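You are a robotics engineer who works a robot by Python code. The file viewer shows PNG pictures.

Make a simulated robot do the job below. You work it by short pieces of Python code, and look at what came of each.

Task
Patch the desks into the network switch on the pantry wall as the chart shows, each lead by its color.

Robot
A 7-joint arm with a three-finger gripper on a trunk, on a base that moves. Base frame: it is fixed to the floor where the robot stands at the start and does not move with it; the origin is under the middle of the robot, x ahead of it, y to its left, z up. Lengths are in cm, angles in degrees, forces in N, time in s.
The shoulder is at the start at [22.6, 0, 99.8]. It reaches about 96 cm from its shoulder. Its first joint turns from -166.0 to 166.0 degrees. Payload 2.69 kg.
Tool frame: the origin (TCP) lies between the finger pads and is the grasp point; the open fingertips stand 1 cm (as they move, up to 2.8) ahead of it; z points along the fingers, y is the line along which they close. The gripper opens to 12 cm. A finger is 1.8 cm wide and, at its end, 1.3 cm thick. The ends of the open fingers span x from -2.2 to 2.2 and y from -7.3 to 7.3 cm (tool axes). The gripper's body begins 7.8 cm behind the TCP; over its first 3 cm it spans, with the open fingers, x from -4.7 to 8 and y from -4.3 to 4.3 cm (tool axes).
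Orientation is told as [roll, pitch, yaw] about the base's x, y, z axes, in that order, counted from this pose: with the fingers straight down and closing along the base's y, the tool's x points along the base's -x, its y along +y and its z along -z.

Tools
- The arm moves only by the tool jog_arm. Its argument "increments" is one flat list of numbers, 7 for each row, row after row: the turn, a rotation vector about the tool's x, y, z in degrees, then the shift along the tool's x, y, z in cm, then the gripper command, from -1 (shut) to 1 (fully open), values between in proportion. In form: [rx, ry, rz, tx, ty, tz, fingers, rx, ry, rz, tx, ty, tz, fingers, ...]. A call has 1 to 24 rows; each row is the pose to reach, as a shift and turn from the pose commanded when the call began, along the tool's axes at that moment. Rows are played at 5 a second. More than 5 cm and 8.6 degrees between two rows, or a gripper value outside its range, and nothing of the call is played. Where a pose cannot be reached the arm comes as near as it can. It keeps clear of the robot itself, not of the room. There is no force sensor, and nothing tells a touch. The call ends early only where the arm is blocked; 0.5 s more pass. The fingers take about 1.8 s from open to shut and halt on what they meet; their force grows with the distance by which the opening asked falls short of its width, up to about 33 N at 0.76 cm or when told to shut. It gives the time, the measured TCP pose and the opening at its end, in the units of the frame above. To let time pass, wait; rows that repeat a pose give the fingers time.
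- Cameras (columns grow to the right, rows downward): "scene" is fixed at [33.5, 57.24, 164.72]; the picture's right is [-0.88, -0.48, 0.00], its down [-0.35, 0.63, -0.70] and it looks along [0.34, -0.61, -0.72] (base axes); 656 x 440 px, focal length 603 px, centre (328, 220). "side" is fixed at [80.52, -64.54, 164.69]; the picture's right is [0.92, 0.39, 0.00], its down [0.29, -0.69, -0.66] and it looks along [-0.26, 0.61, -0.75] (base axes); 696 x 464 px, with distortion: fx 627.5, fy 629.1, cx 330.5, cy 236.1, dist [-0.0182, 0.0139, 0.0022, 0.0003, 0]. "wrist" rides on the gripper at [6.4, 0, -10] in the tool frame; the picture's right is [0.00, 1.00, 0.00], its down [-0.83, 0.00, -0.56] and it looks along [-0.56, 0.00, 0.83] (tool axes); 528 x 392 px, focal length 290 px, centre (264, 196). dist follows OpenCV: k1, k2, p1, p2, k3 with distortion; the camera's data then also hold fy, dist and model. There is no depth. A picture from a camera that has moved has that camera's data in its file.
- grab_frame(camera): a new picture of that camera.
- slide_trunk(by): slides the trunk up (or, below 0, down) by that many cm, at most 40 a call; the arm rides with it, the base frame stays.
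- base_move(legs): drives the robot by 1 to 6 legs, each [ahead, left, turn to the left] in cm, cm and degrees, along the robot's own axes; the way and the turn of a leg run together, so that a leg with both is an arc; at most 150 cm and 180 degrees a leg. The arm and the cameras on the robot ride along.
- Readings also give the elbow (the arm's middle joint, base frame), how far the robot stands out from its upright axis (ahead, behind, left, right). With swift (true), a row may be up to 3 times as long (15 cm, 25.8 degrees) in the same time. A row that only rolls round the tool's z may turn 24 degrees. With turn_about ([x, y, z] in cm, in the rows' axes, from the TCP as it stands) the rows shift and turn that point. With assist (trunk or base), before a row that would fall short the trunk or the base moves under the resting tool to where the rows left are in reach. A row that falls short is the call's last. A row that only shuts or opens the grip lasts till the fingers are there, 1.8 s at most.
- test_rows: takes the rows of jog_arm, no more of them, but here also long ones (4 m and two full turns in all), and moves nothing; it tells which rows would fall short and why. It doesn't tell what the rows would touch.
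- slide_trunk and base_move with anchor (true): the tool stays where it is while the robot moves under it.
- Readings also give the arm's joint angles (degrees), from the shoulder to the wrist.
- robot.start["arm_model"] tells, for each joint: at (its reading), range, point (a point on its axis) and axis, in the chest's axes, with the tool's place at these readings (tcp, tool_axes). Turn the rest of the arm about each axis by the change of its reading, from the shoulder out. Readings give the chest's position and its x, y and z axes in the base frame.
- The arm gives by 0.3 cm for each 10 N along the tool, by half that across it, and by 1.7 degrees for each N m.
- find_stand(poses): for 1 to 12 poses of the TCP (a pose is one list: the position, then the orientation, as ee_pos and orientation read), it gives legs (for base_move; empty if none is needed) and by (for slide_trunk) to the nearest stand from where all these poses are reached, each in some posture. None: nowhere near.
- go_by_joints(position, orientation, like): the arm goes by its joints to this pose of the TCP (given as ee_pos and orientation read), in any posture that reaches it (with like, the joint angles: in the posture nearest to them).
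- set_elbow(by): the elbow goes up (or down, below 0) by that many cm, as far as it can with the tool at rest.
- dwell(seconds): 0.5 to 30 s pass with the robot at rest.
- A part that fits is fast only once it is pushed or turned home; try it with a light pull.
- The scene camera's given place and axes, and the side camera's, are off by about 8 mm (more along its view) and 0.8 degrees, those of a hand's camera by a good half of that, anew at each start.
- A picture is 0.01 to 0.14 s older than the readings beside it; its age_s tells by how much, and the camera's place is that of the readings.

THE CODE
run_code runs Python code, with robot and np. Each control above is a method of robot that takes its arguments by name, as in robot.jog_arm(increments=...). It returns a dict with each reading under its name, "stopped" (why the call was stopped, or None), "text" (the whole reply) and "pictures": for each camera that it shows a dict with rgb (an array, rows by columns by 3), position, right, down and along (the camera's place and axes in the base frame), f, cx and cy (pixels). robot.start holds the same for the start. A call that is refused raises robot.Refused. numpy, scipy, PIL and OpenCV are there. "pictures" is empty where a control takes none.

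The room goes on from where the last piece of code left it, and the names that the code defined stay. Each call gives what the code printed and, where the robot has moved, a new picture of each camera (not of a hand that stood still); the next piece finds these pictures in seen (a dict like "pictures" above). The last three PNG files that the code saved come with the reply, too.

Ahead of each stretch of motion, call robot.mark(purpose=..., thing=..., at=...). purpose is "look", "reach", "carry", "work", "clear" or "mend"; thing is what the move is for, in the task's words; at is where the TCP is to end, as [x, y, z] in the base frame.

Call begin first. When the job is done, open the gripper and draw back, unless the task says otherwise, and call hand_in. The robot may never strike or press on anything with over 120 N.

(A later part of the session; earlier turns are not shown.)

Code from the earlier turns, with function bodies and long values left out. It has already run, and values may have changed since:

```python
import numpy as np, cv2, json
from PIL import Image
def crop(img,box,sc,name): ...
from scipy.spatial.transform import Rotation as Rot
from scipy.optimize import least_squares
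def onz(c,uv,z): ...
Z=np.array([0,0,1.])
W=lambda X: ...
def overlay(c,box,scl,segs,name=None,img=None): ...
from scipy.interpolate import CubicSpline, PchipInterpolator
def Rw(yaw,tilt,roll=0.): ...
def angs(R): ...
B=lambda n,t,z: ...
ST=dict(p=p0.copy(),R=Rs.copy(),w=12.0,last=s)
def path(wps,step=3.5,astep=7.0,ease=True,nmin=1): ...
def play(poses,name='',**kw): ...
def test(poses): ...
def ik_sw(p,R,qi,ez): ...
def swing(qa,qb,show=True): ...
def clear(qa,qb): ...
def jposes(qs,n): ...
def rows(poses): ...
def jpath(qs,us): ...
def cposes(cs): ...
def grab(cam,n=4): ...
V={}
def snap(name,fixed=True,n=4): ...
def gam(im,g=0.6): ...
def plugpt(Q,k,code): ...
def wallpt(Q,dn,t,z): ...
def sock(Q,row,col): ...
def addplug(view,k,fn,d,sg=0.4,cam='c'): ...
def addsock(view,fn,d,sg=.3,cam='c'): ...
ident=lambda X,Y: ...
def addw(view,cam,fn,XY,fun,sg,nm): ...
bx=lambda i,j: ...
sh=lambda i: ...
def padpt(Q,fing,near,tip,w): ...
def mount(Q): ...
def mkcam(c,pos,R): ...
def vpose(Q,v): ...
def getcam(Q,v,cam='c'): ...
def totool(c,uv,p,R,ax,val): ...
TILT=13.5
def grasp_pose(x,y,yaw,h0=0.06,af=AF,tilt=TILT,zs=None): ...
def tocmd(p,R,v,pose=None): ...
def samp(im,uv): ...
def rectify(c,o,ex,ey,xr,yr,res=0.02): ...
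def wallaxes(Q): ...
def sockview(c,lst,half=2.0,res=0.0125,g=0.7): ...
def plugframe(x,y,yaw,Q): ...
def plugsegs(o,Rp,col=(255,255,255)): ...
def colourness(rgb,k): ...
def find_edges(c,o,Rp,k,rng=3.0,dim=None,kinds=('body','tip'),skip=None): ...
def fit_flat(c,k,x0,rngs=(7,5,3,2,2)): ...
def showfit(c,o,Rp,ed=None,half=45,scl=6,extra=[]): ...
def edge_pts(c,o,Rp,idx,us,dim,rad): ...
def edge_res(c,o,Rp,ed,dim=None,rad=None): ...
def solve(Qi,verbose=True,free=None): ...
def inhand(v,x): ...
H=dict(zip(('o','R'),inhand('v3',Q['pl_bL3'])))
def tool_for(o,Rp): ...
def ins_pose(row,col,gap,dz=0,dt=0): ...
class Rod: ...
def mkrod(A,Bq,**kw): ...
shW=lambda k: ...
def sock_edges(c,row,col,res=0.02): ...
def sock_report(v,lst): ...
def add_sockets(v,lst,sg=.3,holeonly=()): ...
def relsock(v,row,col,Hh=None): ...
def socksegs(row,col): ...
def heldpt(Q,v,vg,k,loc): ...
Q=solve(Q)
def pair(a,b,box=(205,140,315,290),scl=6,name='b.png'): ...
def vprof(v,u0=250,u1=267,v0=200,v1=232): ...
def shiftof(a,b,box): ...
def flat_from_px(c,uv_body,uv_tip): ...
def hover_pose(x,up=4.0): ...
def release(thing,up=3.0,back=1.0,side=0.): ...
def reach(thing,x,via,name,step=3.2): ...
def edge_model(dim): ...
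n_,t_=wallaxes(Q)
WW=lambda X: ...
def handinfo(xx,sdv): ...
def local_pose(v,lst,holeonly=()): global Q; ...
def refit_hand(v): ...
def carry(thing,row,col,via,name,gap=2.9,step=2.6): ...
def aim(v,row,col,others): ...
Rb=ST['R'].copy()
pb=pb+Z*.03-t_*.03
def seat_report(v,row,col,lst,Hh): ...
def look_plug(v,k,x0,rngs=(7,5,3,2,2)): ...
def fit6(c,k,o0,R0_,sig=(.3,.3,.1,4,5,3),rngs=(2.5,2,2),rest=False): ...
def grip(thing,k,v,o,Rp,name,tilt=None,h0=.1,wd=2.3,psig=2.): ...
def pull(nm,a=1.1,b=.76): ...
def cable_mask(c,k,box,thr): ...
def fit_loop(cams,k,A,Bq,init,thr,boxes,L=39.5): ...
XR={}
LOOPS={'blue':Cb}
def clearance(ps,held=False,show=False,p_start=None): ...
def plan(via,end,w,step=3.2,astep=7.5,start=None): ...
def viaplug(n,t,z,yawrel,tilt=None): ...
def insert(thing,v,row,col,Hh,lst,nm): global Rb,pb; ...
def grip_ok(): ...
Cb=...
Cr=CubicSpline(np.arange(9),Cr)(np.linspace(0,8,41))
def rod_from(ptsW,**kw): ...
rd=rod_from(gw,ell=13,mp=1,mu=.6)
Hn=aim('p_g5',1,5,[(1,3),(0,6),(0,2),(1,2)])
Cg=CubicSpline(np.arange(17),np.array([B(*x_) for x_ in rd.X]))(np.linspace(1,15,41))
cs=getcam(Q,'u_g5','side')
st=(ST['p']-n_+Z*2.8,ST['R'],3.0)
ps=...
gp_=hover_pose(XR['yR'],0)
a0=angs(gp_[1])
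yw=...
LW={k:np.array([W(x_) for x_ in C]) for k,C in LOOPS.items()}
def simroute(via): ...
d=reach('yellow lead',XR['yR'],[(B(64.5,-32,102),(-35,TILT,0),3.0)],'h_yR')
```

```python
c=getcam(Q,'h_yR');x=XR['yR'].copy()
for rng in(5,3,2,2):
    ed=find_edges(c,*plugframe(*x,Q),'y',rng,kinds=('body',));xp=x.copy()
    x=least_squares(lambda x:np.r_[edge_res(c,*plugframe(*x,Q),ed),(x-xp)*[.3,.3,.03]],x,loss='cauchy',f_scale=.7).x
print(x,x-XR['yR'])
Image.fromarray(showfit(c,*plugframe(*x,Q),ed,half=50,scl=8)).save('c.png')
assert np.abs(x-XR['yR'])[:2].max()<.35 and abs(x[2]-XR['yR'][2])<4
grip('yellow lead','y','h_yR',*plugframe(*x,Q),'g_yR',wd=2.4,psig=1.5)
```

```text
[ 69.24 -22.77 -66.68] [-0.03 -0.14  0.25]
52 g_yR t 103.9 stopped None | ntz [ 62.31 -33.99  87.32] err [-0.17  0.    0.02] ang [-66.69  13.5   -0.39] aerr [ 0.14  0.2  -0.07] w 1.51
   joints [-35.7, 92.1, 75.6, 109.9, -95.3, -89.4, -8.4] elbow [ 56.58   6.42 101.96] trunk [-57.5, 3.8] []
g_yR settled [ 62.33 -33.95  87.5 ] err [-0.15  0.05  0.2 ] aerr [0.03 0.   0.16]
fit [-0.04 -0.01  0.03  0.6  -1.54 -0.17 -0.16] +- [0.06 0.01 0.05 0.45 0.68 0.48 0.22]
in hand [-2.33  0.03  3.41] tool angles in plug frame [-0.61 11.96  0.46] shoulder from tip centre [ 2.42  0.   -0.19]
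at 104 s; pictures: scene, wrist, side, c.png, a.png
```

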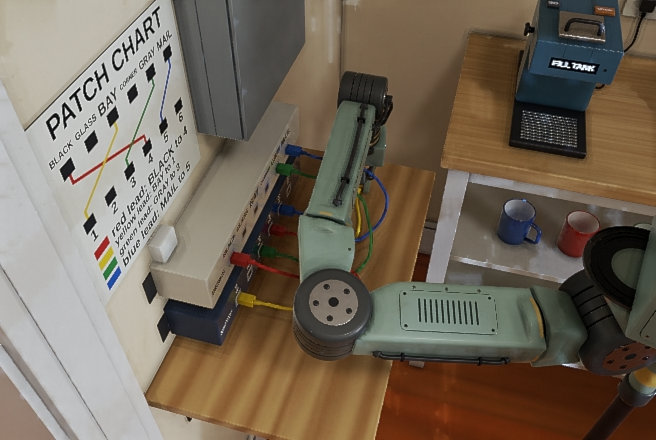

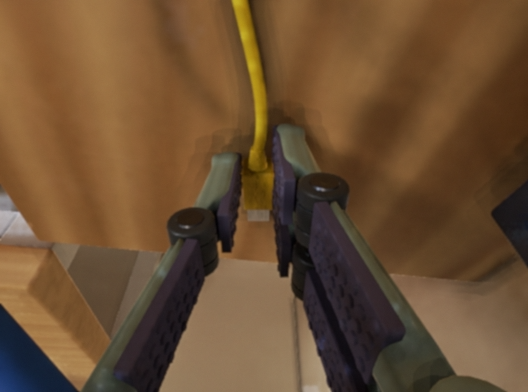

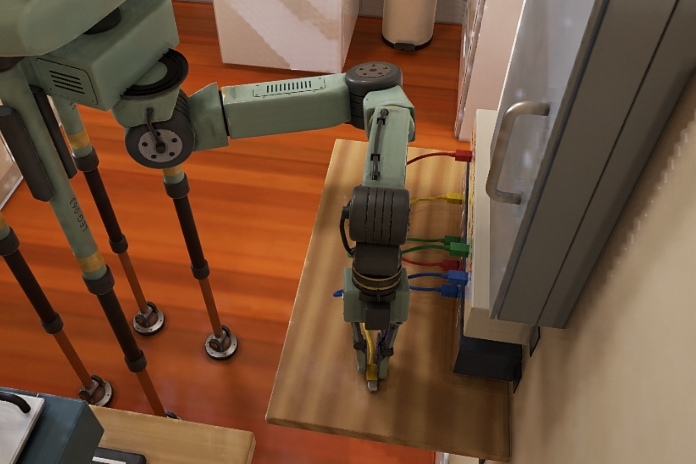

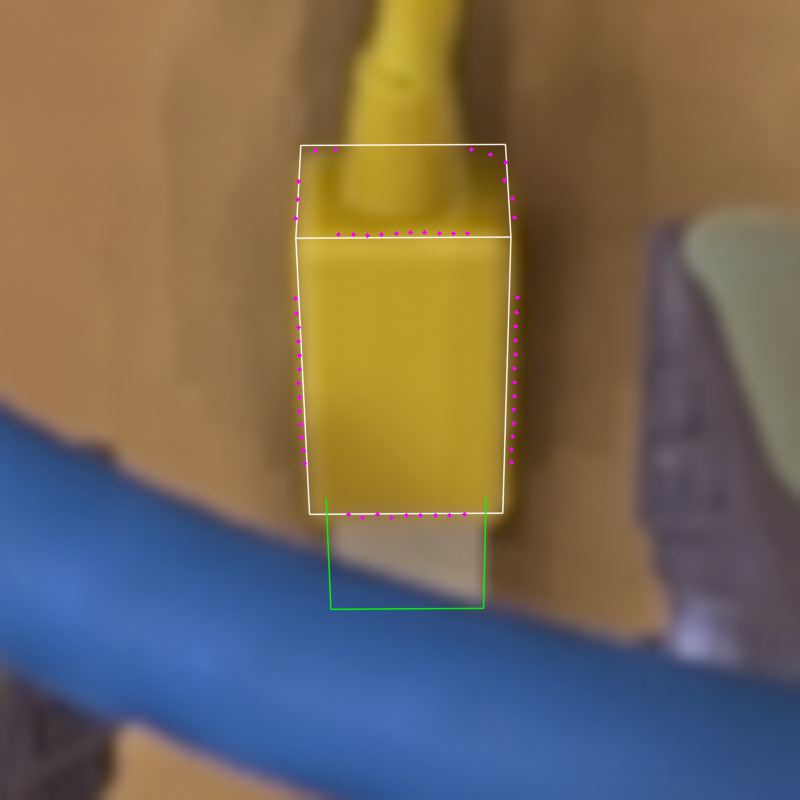

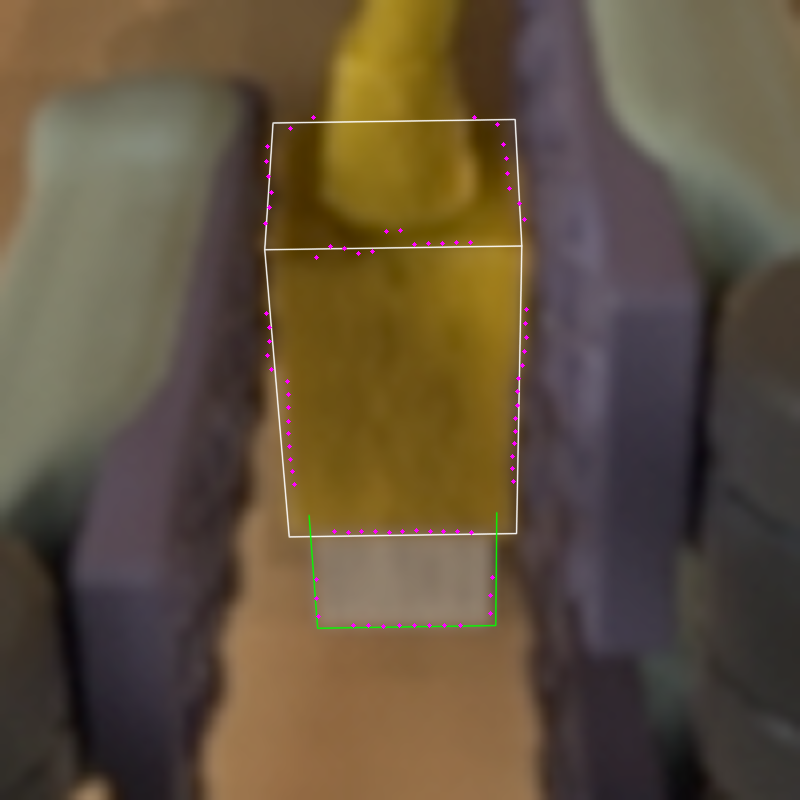

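```python
Q['d_g_yR']=np.array([0,0,-.1,0,0,0.]);c=getcam(Q,'g_yR');pv,Rv=vpose(Q,'g_yR')
(o2,R2),xx,sdv,ed=fit6(c,'y',pv+Rv@H['o'],Rv@Rw(0,13.3,.3).T,sig=(.25,.1,.15,.5,.4,.3),rngs=(3,2,2),rest=True)
H.update(o=Rv.T@(o2-pv),R=Rv.T@R2);handinfo(xx,sdv)
a0=angs(ST['R']);gp_=(ST['p'].copy(),ST['R'].copy())
via=[(ST['p']+Z*2.2-n_*2.0-t_*.2,a0+[0,0,0],0),viaplug(54,-35,88.2,-74),viaplug(51.2,-27.5,91.2,-56),viaplug(53.5,-18,95.8,-22),viaplug(63,-12.5,98.2,-3)]
r_=simroute(via)
ps,cl=plan(via,ins_pose(1,3,2.9),0,step=2.8,astep=7);test(ps+[(*ins_pose(1,3,0),0)])
```

```text
fit [-0.08 -0.01  0.06  0.33 -0.23 -0.08 -0.33] +- [0.06 0.01 0.05 0.37 0.36 0.3  0.22]
in hand [-2.26  0.03  3.33] tool angles in plug frame [-0.33 13.07  0.38] shoulder from tip centre [ 2.34  0.02 -0.08]
20 {'blue': (0.4, 'cam', 0), 'red': (6.0, 'fing', 16), 'green': (0.5, 'cam', 0)}
length 45.9243643722446
['blue', 'red', 'green']
[[ 1.9  2.   2.4  3.4  4.6  5.3  4.8  4.5  5.1  6.4  7.9  9.6 11.3 12.7 13.6 14.1 14.1 13.1 12.  11.5 10.3]
 [ 3.6  3.6  3.7  3.9  4.2  4.5  5.2  5.9  6.5  6.9  7.2  7.5  7.7  7.6  6.7  5.4  4.1  2.7  1.4  0.9  0.4]
 [ 1.3  1.4  1.8  2.6  4.   5.9  7.8  7.7  6.4  5.8  5.9  6.6  7.8  8.9  9.9 10.  10.   9.   7.7  7.2  6.1]
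 [58.5 57.5 55.7 53.5 51.4 49.7 48.4 47.5 47.1 46.7 46.5 46.4 46.7 47.6 48.8 49.9 51.3 52.6 54.  54.6 55.9]
 [-0.1 -0.1 -0.  -0.  -0.  -0.  -0.  -0.  -0.1 -0.1 -0.1 -0.1 -0.1 -0.1 -0.1 -0.1 -0.1 -0.1 -0.1 -0.1 -0.1]]
every row is in reach
at 104 s; pictures: scene, wrist, side
```

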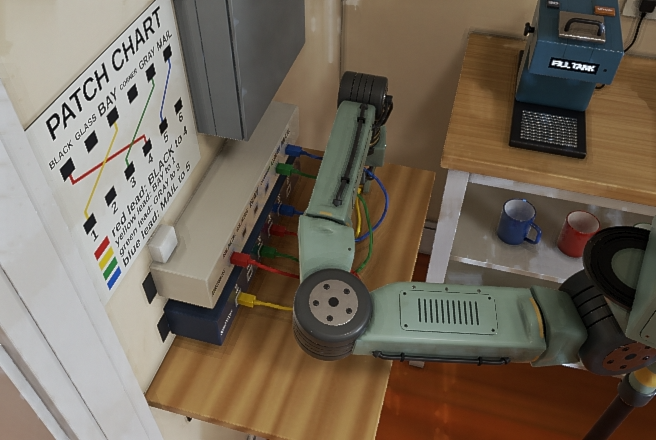

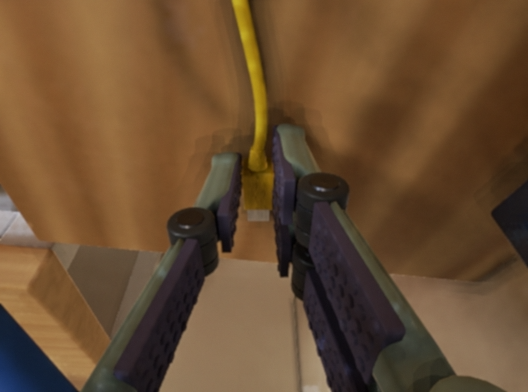

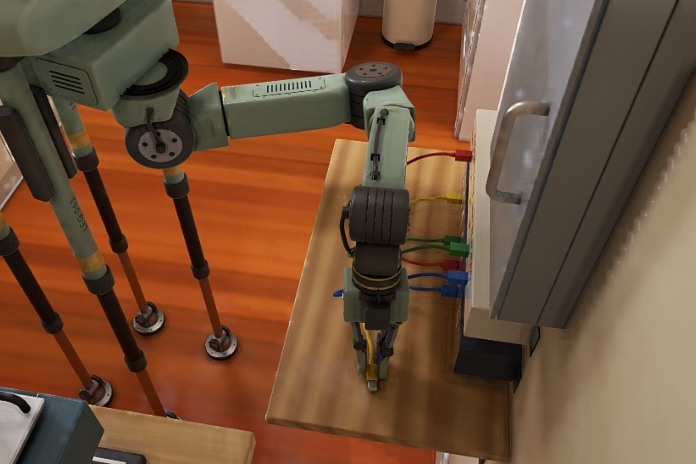

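```python
carry('yellow lead',1,3,via,'p_y3',step=2.8)
Hn=aim('p_y3',1,3,[(0,6),(0,2),(1,2),(1,4)])
crop(V['p_y3']['side']['rgb'],(300,120,490,320),5,'c.png')
```

```text
20 rows
53 p_y3 t 108.3 stopped None | ntz [ 67.85 -11.77 100.83] err [-0.05  0.04  0.02] ang [12.71 13.    0.49] aerr [ 0.11 -0.07  0.11] w 1.51
   joints [-61.1, 107.8, 65.2, 109.1, -103.4, -101.5, -65.4] elbow [ 47.1   18.42 112.08] trunk [-57.5, 3.8] []
p_y3 settled [ 67.79 -11.75 100.83] err [-0.11  0.07  0.02] aerr [ 0.15 -0.16  0.2 ]
skip p_y3 (1, 2) [-0.93  0.37 -0.97  0.04]
skip p_y3 (1, 4) [-0.67  0.71 -0.12  0.51]
sockets ['s13', 's06', 's02'] pose corr [ 0.1  -0.01  0.07  0.04 -0.06 -0.07] res [-0.02 -0.04 -0.03 -0.11  0.    0.42]
change in hand [-0.02 -0.01  0.   -0.74 -0.62  0.02  0.38]
tip rel socket (grasp fit) [-1.75  0.06  0.08] [0.08 0.09 0.23]
tip rel socket (refit)     [-1.77  0.01  0.11] [-0.66 -0.52  0.24]
at 108 s; pictures: scene, wrist, side, a.png, b.png, c.png
```

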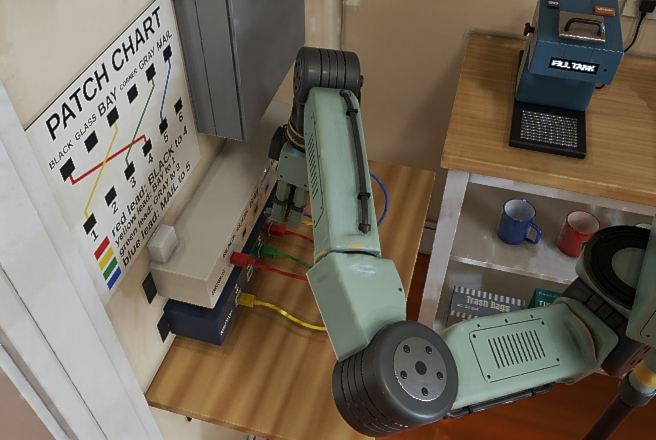

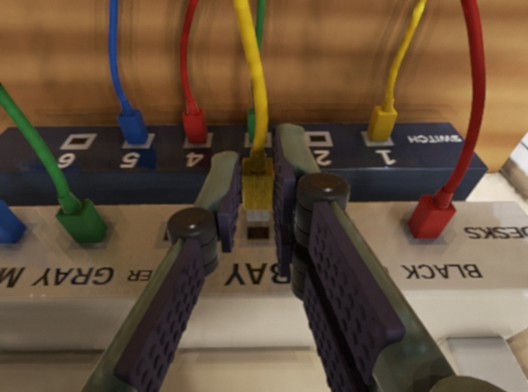

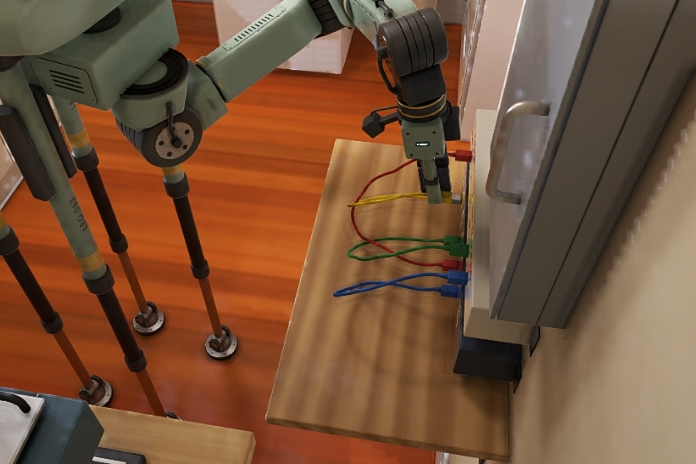

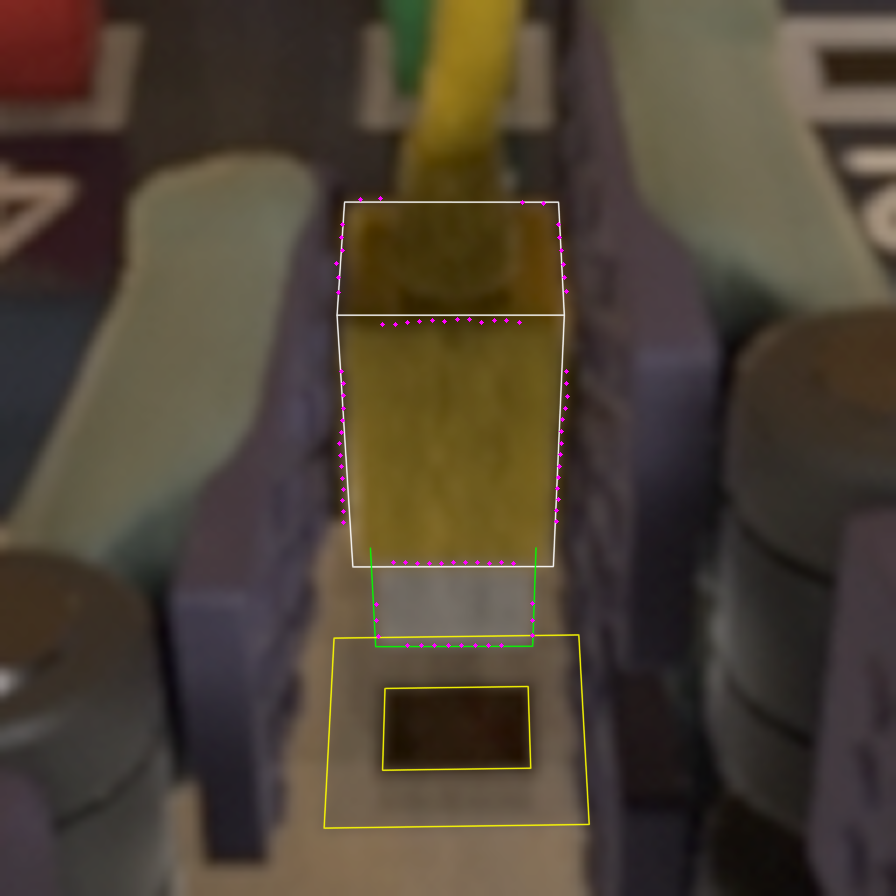

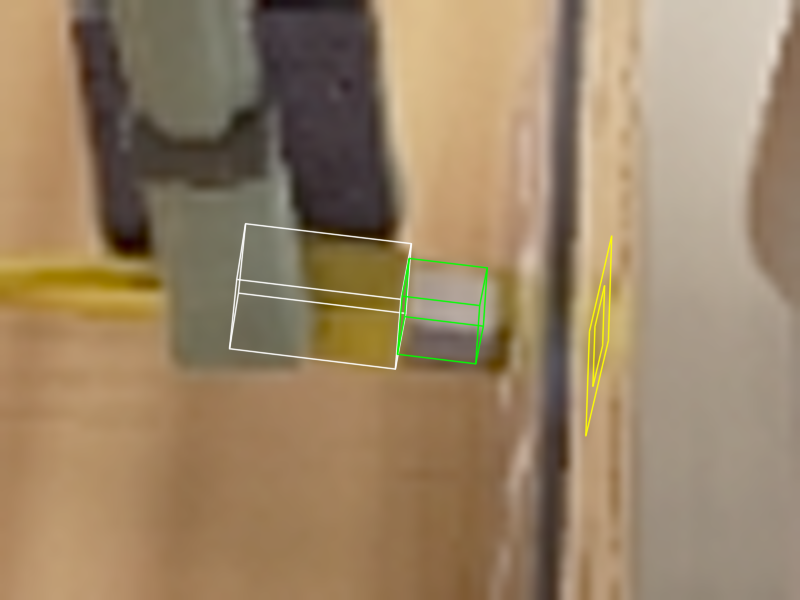

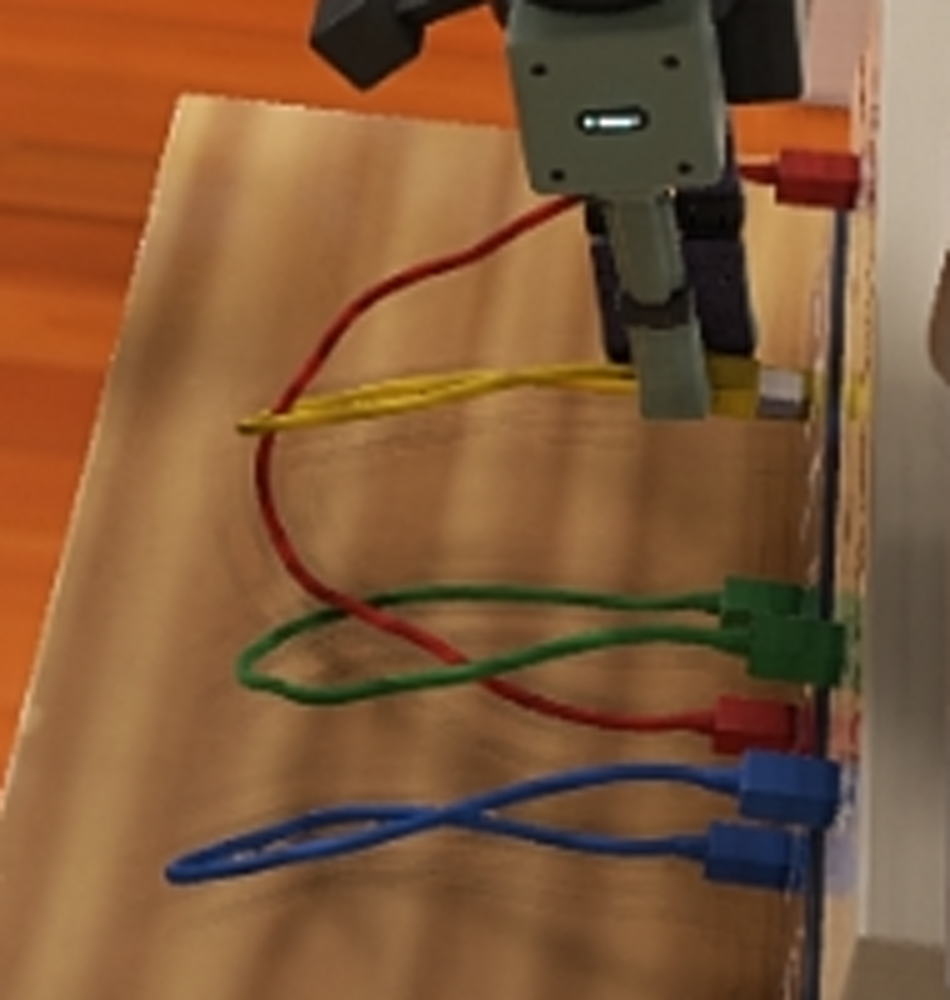

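```python
insert('yellow lead','p_y3',1,3,Hn,[(0,6),(0,2),(1,4)],'y3')
```

```text
e [-1.76  0.03  0.1 ] offset [-0.01  0.04  0.09]
54 press y3 t 110.2 stopped None | ntz [ 70.63 -11.8  100.7 ] err [-0.66  0.02 -0.01] ang [12.95 12.1   0.68] aerr [ 0.34 -0.97  0.3 ] w 1.51
   joints [-58.4, 108.3, 67.8, 103.0, -102.3, -101.3, -61.7] elbow [ 47.54  16.98 111.91] trunk [-57.5, 3.8] []
f_y3 settled [ 70.71 -11.83 100.83] err [-0.58 -0.01  0.12] aerr [ 0.11 -0.98  0.51]
sockets ['s06', 's02', 's14'] pose corr [-0.02  0.05  0.   -0.08 -0.11  0.05] res [-0.41  0.6   0.26  0.18  0.18 -0.54]
f_y3 tip rel socket [ 1.01 -0.01 -0.01] [-0.57  0.28  0.42]
55 pull y3 t 110.8 stopped None | ntz [ 70.54 -11.7  100.69] err [-0.02  0.12 -0.02] ang [12.81 13.1   0.49] aerr [0.21 0.03 0.11] w 1.51
   joints [-59.0, 108.1, 67.4, 104.2, -101.7, -100.8, -62.3] elbow [ 47.62  17.55 112.07] trunk [-57.5, 3.8] []
u_y3 settled [ 70.7  -11.85 100.84] err [ 0.14 -0.02  0.13] aerr [ 0.27 -0.01  0.22]
face shift [-0.16  0.74] plug shift [-0.11  0.13]
[(np.float64(201.74), np.float64(4.0)), (np.float64(205.18), np.float64(3.7)), (np.float64(210.86), np.float64(12.2)), (np.float64(213.8), np.float64(3.3)), (np.float64(217.98), np.float64(11.8)), (np.float64(223.1), np.float64(3.5)), (np.float64(227.36), np.float64(5.6))] [(np.float64(201.84), np.float64(3.9)), (np.float64(205.18), np.float64(4.1)), (np.float64(211.02), np.float64(9.6)), (np.float64(218.82), np.float64(12.8)), (np.float64(223.16), np.float64(3.8)), (np.float64(227.16), np.float64(5.9))]
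sockets ['s06', 's02', 's14'] pose corr [-0.06  0.06 -0.08  0.03 -0.06 -0.04] res [-0.23  0.22  0.21  0.38  0.11 -0.53]
u_y3 tip rel socket [ 1.01 -0.01 -0.01] [-0.52 -0.66  0.25]
at 111 s; pictures: scene, wrist, side, b.png
```

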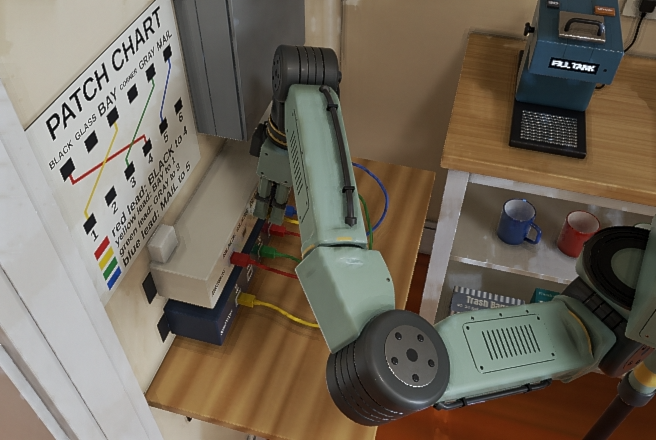

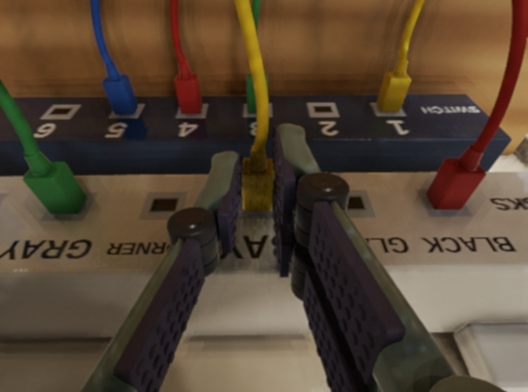

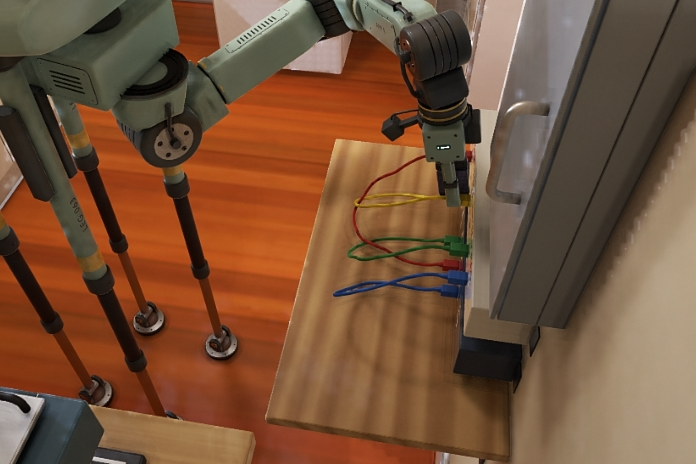

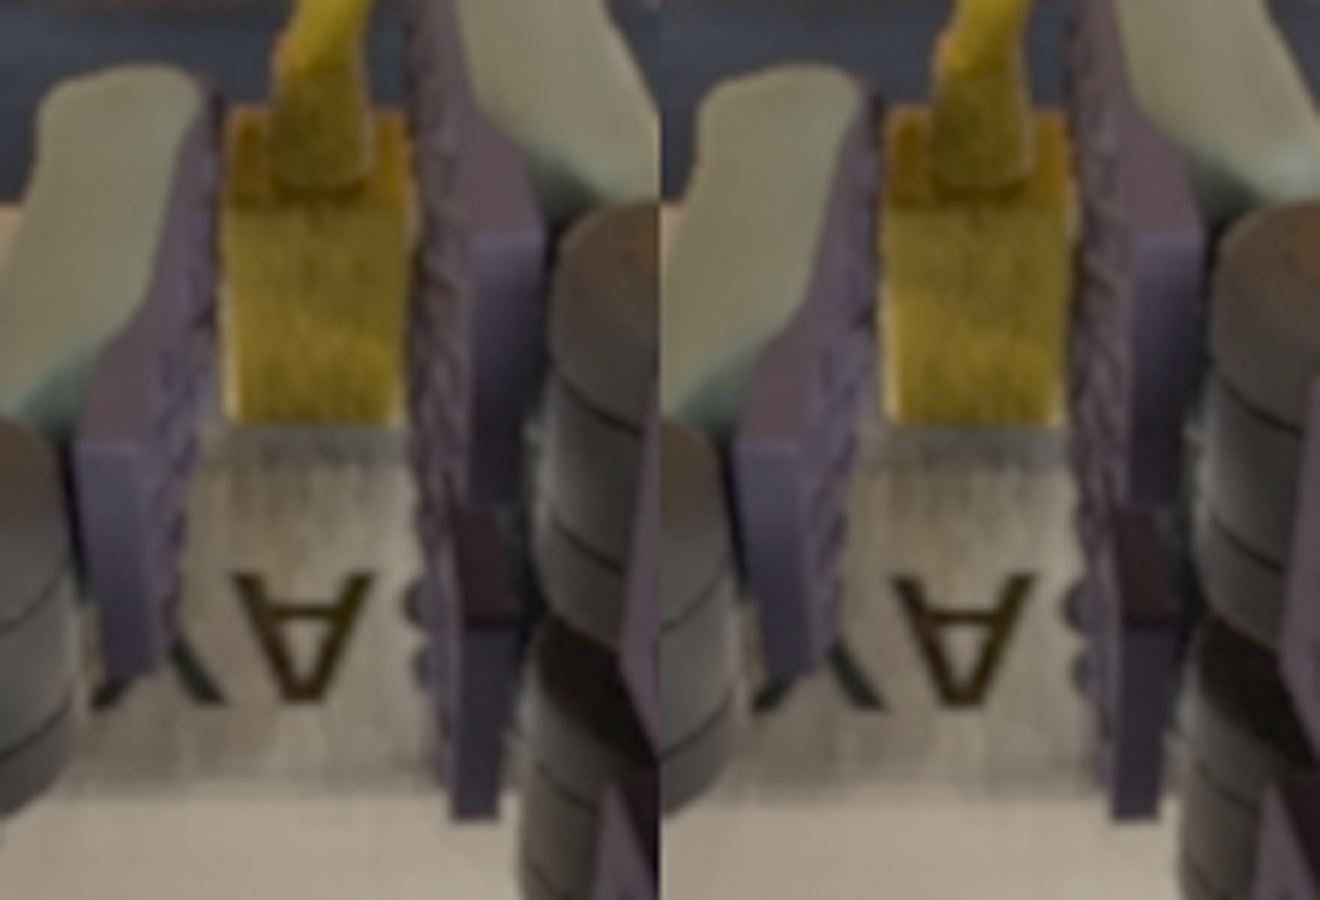

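```python
play([(pb+n_*.65,Rb,0)],'pull2 y3');snap('w_y3');seat_report('w_y3',1,3,[(0,6),(0,2),(1,4)],Hn)
print('face shift',shiftof('f_y3','w_y3',(244,226,274,264)),'plug shift',shiftof('f_y3','w_y3',(248,165,270,205)),vprof('w_y3',v0=204,v1=222))
```

```text
56 pull2 y3 t 111.2 stopped None | ntz [ 70.51 -11.71 100.67] err [ 0.09  0.12 -0.04] ang [12.92 13.4   0.49] aerr [0.31 0.33 0.11] w 1.51
   joints [-59.1, 108.1, 67.3, 104.5, -101.5, -100.6, -62.5] elbow [ 47.62  17.55 112.07] trunk [-57.5, 3.8] []
w_y3 settled [ 70.59 -11.69 100.81] err [0.17 0.13 0.1 ] aerr [0.34 0.33 0.28]
sockets ['s06', 's02', 's14'] pose corr [ 0.03 -0.07 -0.05 -0.1  -0.08 -0.05] res [-0.29  0.2  -0.17  0.26  0.22 -0.36]
w_y3 tip rel socket [0.98 0.   0.01] [-0.45 -1.    0.19]
face shift [-0.18  0.92] plug shift [-0.1   0.21] [(np.float64(211.62), np.float64(8.9)), (np.float64(218.74), np.float64(12.7))]
at 111 s; pictures: scene, wrist, side
```

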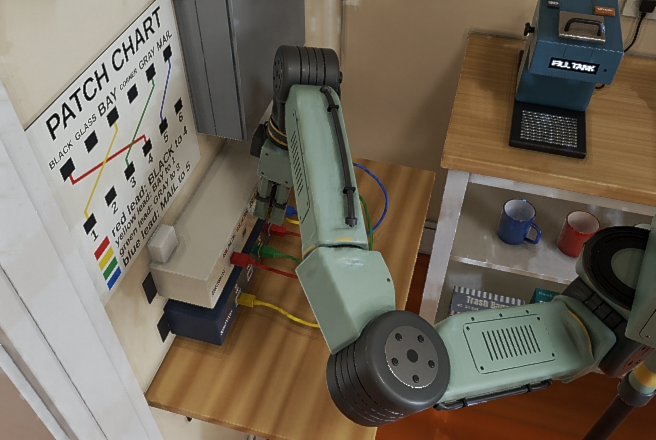

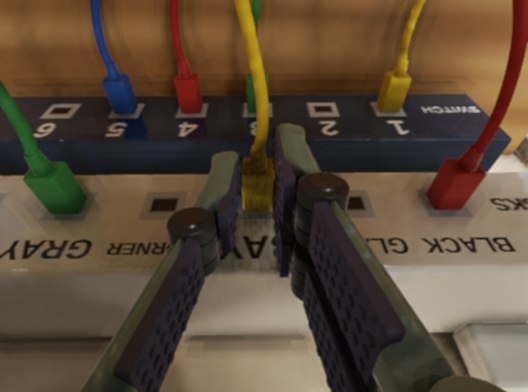

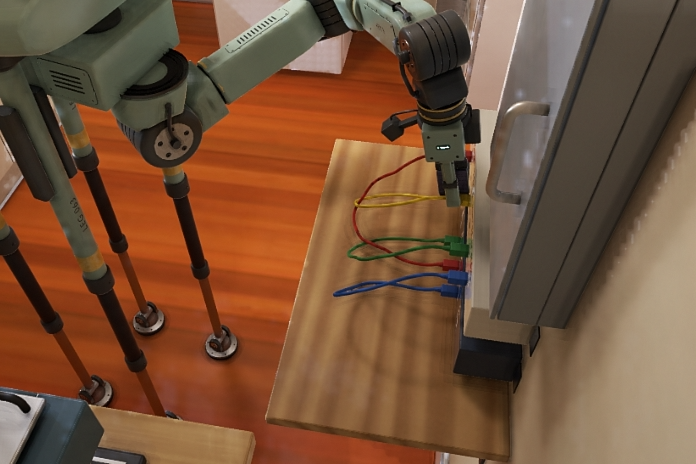

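```python
p1=ST['p'].copy();R1=ST['R'].copy();a1=angs(R1);pe=B(56,-14,106.5)
keep=dict(ST);ST['w']=2.5
ps=[(p1,R1,2.5)]+path([(p1-n_*1.2+Z*3.2,a1,3.0),(B(63,-13,106),(12.9,13.5,0),7.5),(pe,(12.9,13.5,0),12)],step=2.0)
ST.update(keep)
LOOPS['yellow']=CubicSpline(np.arange(17),np.array([B(*x_) for x_ in r_.X]))(np.linspace(1.5,15,41))
print(len(ps),clearance(ps[3:],p_start=ps[2]));test(ps)
robot.mark(purpose="clear",thing="yellow lead",at=[float(v) for v in pe])
play(ps,'draw back');d=snap('end',n=6);Q['d_end']=np.zeros(6)
local_pose('end',[(0,6),(0,2),(1,2),(1,4)])
c=getcam(Q,'end');Rp=Rot.from_euler('z',Q['wall'][0],degrees=True).as_matrix()
for k,rc in [('y',(0,1)),('g',(0,3)),('r',(0,4)),('b',(0,5)),('r',(1,1)),('y',(1,3)),('g',(1,5)),('b',(1,6))]:
    cs=getcam(Q,'end','side');g_=0.
    for rng in(2,1.5):
        o=sock(Q,*rc)-n_*g_;ed=[e for e in find_edges(cs,o,Rp,k,rng,kinds=('body',))]
        g_=least_squares(lambda x:edge_res(cs,sock(Q,*rc)-n_*x[0]+t_*x[1],Rp,ed),[g_,0],loss='cauchy',f_scale=.5).x[0]
    print(k,rc,'gap to face (side camera)',round(g_,2))
im=np.rot90(gam(d['c']['rgb'],.8),2);Image.fromarray(cv2.resize(im,None,fx=2.6,fy=2.6,interpolation=cv2.INTER_CUBIC)).save('a.png')
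crop(d['side']['rgb'],(320,130,500,320),6,'b.png');crop(d['scene']['rgb'],(190,120,400,350),5,'c.png')
```

```text
11 {'blue': (10.1, 'fing', 4), 'red': (7.1, 'fing', 0), 'green': (7.1, 'fing', 2), 'yellow': (3.1, 'fing', 0)}
every row is in reach
57 draw back t 114.0 stopped None | ntz [ 55.69 -13.94 106.5 ] err [-0.31  0.06  0.  ] ang [13.05 13.9  -0.19] aerr [ 0.15  0.4  -0.19] w 11.99
   joints [-65.6, 114.0, 50.5, 120.8, -118.3, -104.7, -79.7] elbow [ 43.4   19.2  116.96] trunk [-57.5, 3.8] []
end settled [ 55.82 -14.19 106.61] err [-0.18 -0.19  0.11] aerr [ 0.1   0.28 -0.06]
skip end (0, 6) [-0.82  0.53 -0.61  0.46]
sockets ['s02', 's12', 's14'] pose corr [ 0.01  0.11  0.02  0.08 -0.06  0.04] res [-0.1   0.52  0.35 -0.04  0.   -0.29]
y (0, 1) gap to face (side camera) 0.25
g (0, 3) gap to face (side camera) 0.17
r (0, 4) gap to face (side camera) 0.16
b (0, 5) gap to face (side camera) 0.16
r (1, 1) gap to face (side camera) 0.17
y (1, 3) gap to face (side camera) 0.11
g (1, 5) gap to face (side camera) 0.13
b (1, 6) gap to face (side camera) 0.17
at 114 s; pictures: scene, wrist, side, a.png, b.png, c.png
```

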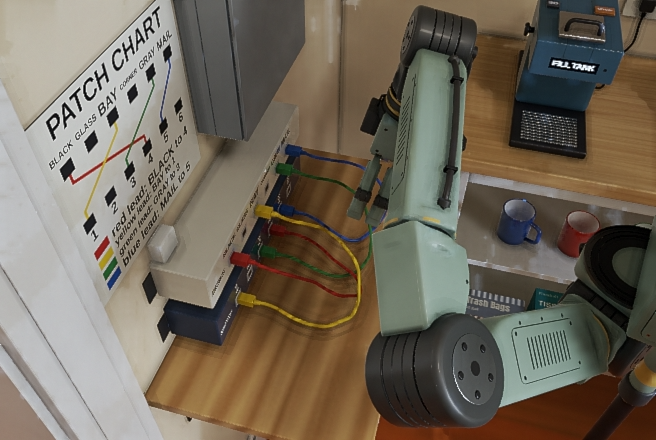

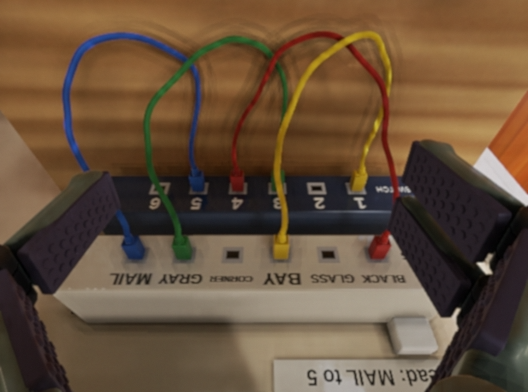

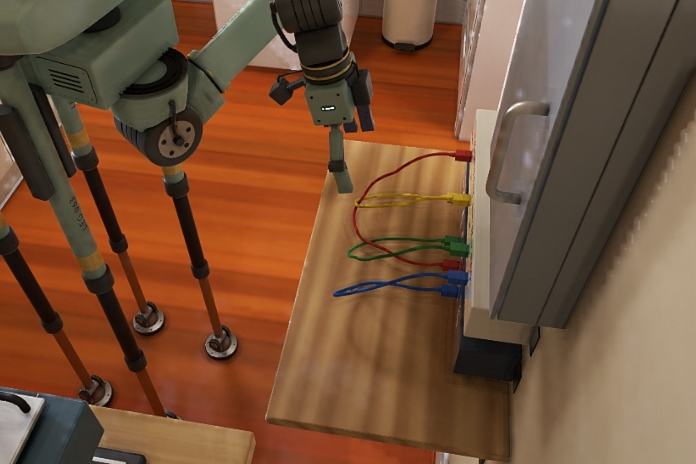

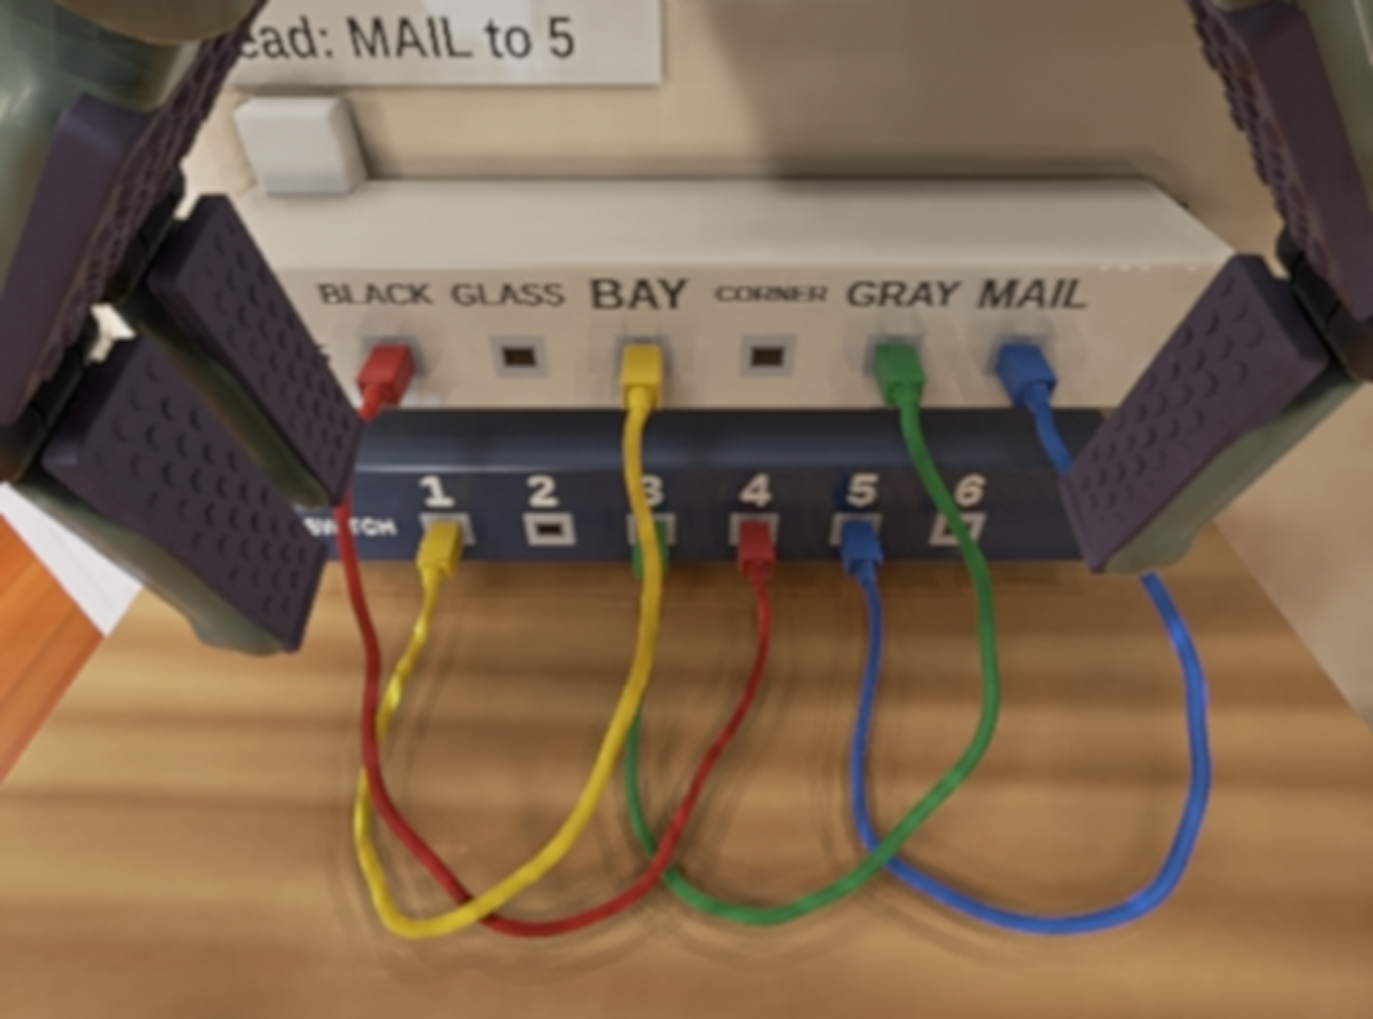

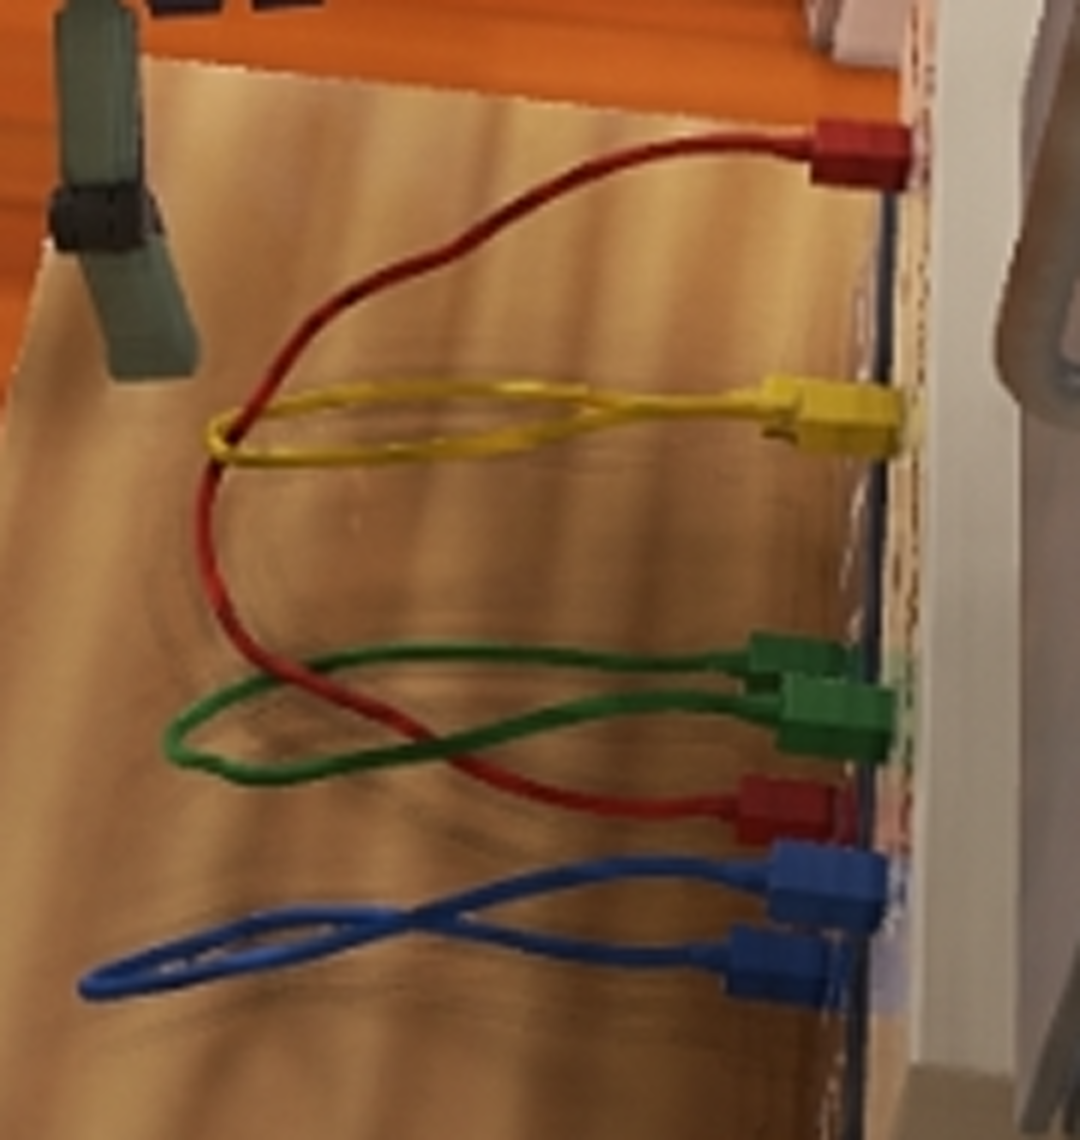

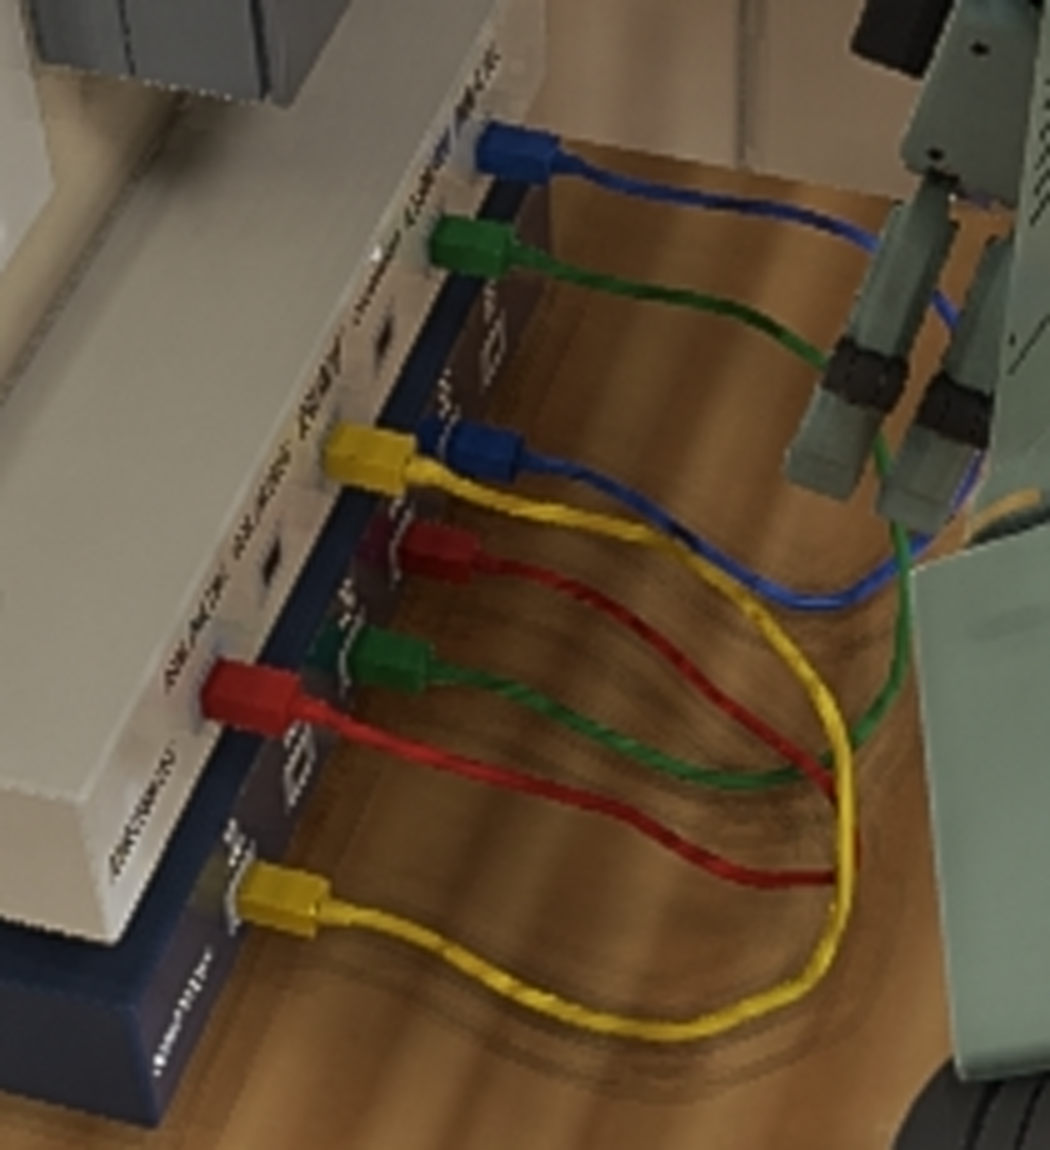

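```python
def gapfit(cs,k,rc):
    g_=0.15
    for rng in(2,1.5):
        ed=find_edges(cs,sock(Q,*rc)-n_*g_,Rp,k,rng,kinds=('body',))
        g_=least_squares(lambda x:edge_res(cs,sock(Q,*rc)-n_*x[0]+t_*x[1],Rp,ed),[g_,0],loss='cauchy',f_scale=.5).x[0]
    return round(g_,2)
for v in('h_gL','h_rL','u_r1'): print(v,'side',gapfit(getcam(Q,v,'side'),'y',(0,1)),'scene',gapfit(getcam(Q,v,'scene'),'y',(0,1)))
for k,rc in [('y',(0,1)),('g',(0,3)),('r',(0,4)),('b',(0,5)),('r',(1,1)),('y',(1,3)),('g',(1,5)),('b',(1,6))]:
    print(k,rc,'now: scene',gapfit(getcam(Q,'end','scene'),k,rc),'wrist',gapfit(getcam(Q,'end'),k,rc))
```

```text
h_gL side 0.13 scene 0.13
h_rL side 0.15 scene 0.14
u_r1 side 0.11 scene 0.14
y (0, 1) now: scene 0.13 wrist 0.13
g (0, 3) now: scene 0.05 wrist 0.03
r (0, 4) now: scene 0.06 wrist 0.1
b (0, 5) now: scene 0.03 wrist 0.07
r (1, 1) now: scene 0.16 wrist 0.11
y (1, 3) now: scene 0.24 wrist 0.23
g (1, 5) now: scene 0.05 wrist 0.09
b (1, 6) now: scene 0.03 wrist 0.1
at 114 s; pictures: none, as the robot has not moved
```

Request:
hand_in()

```text
Handed in.
```

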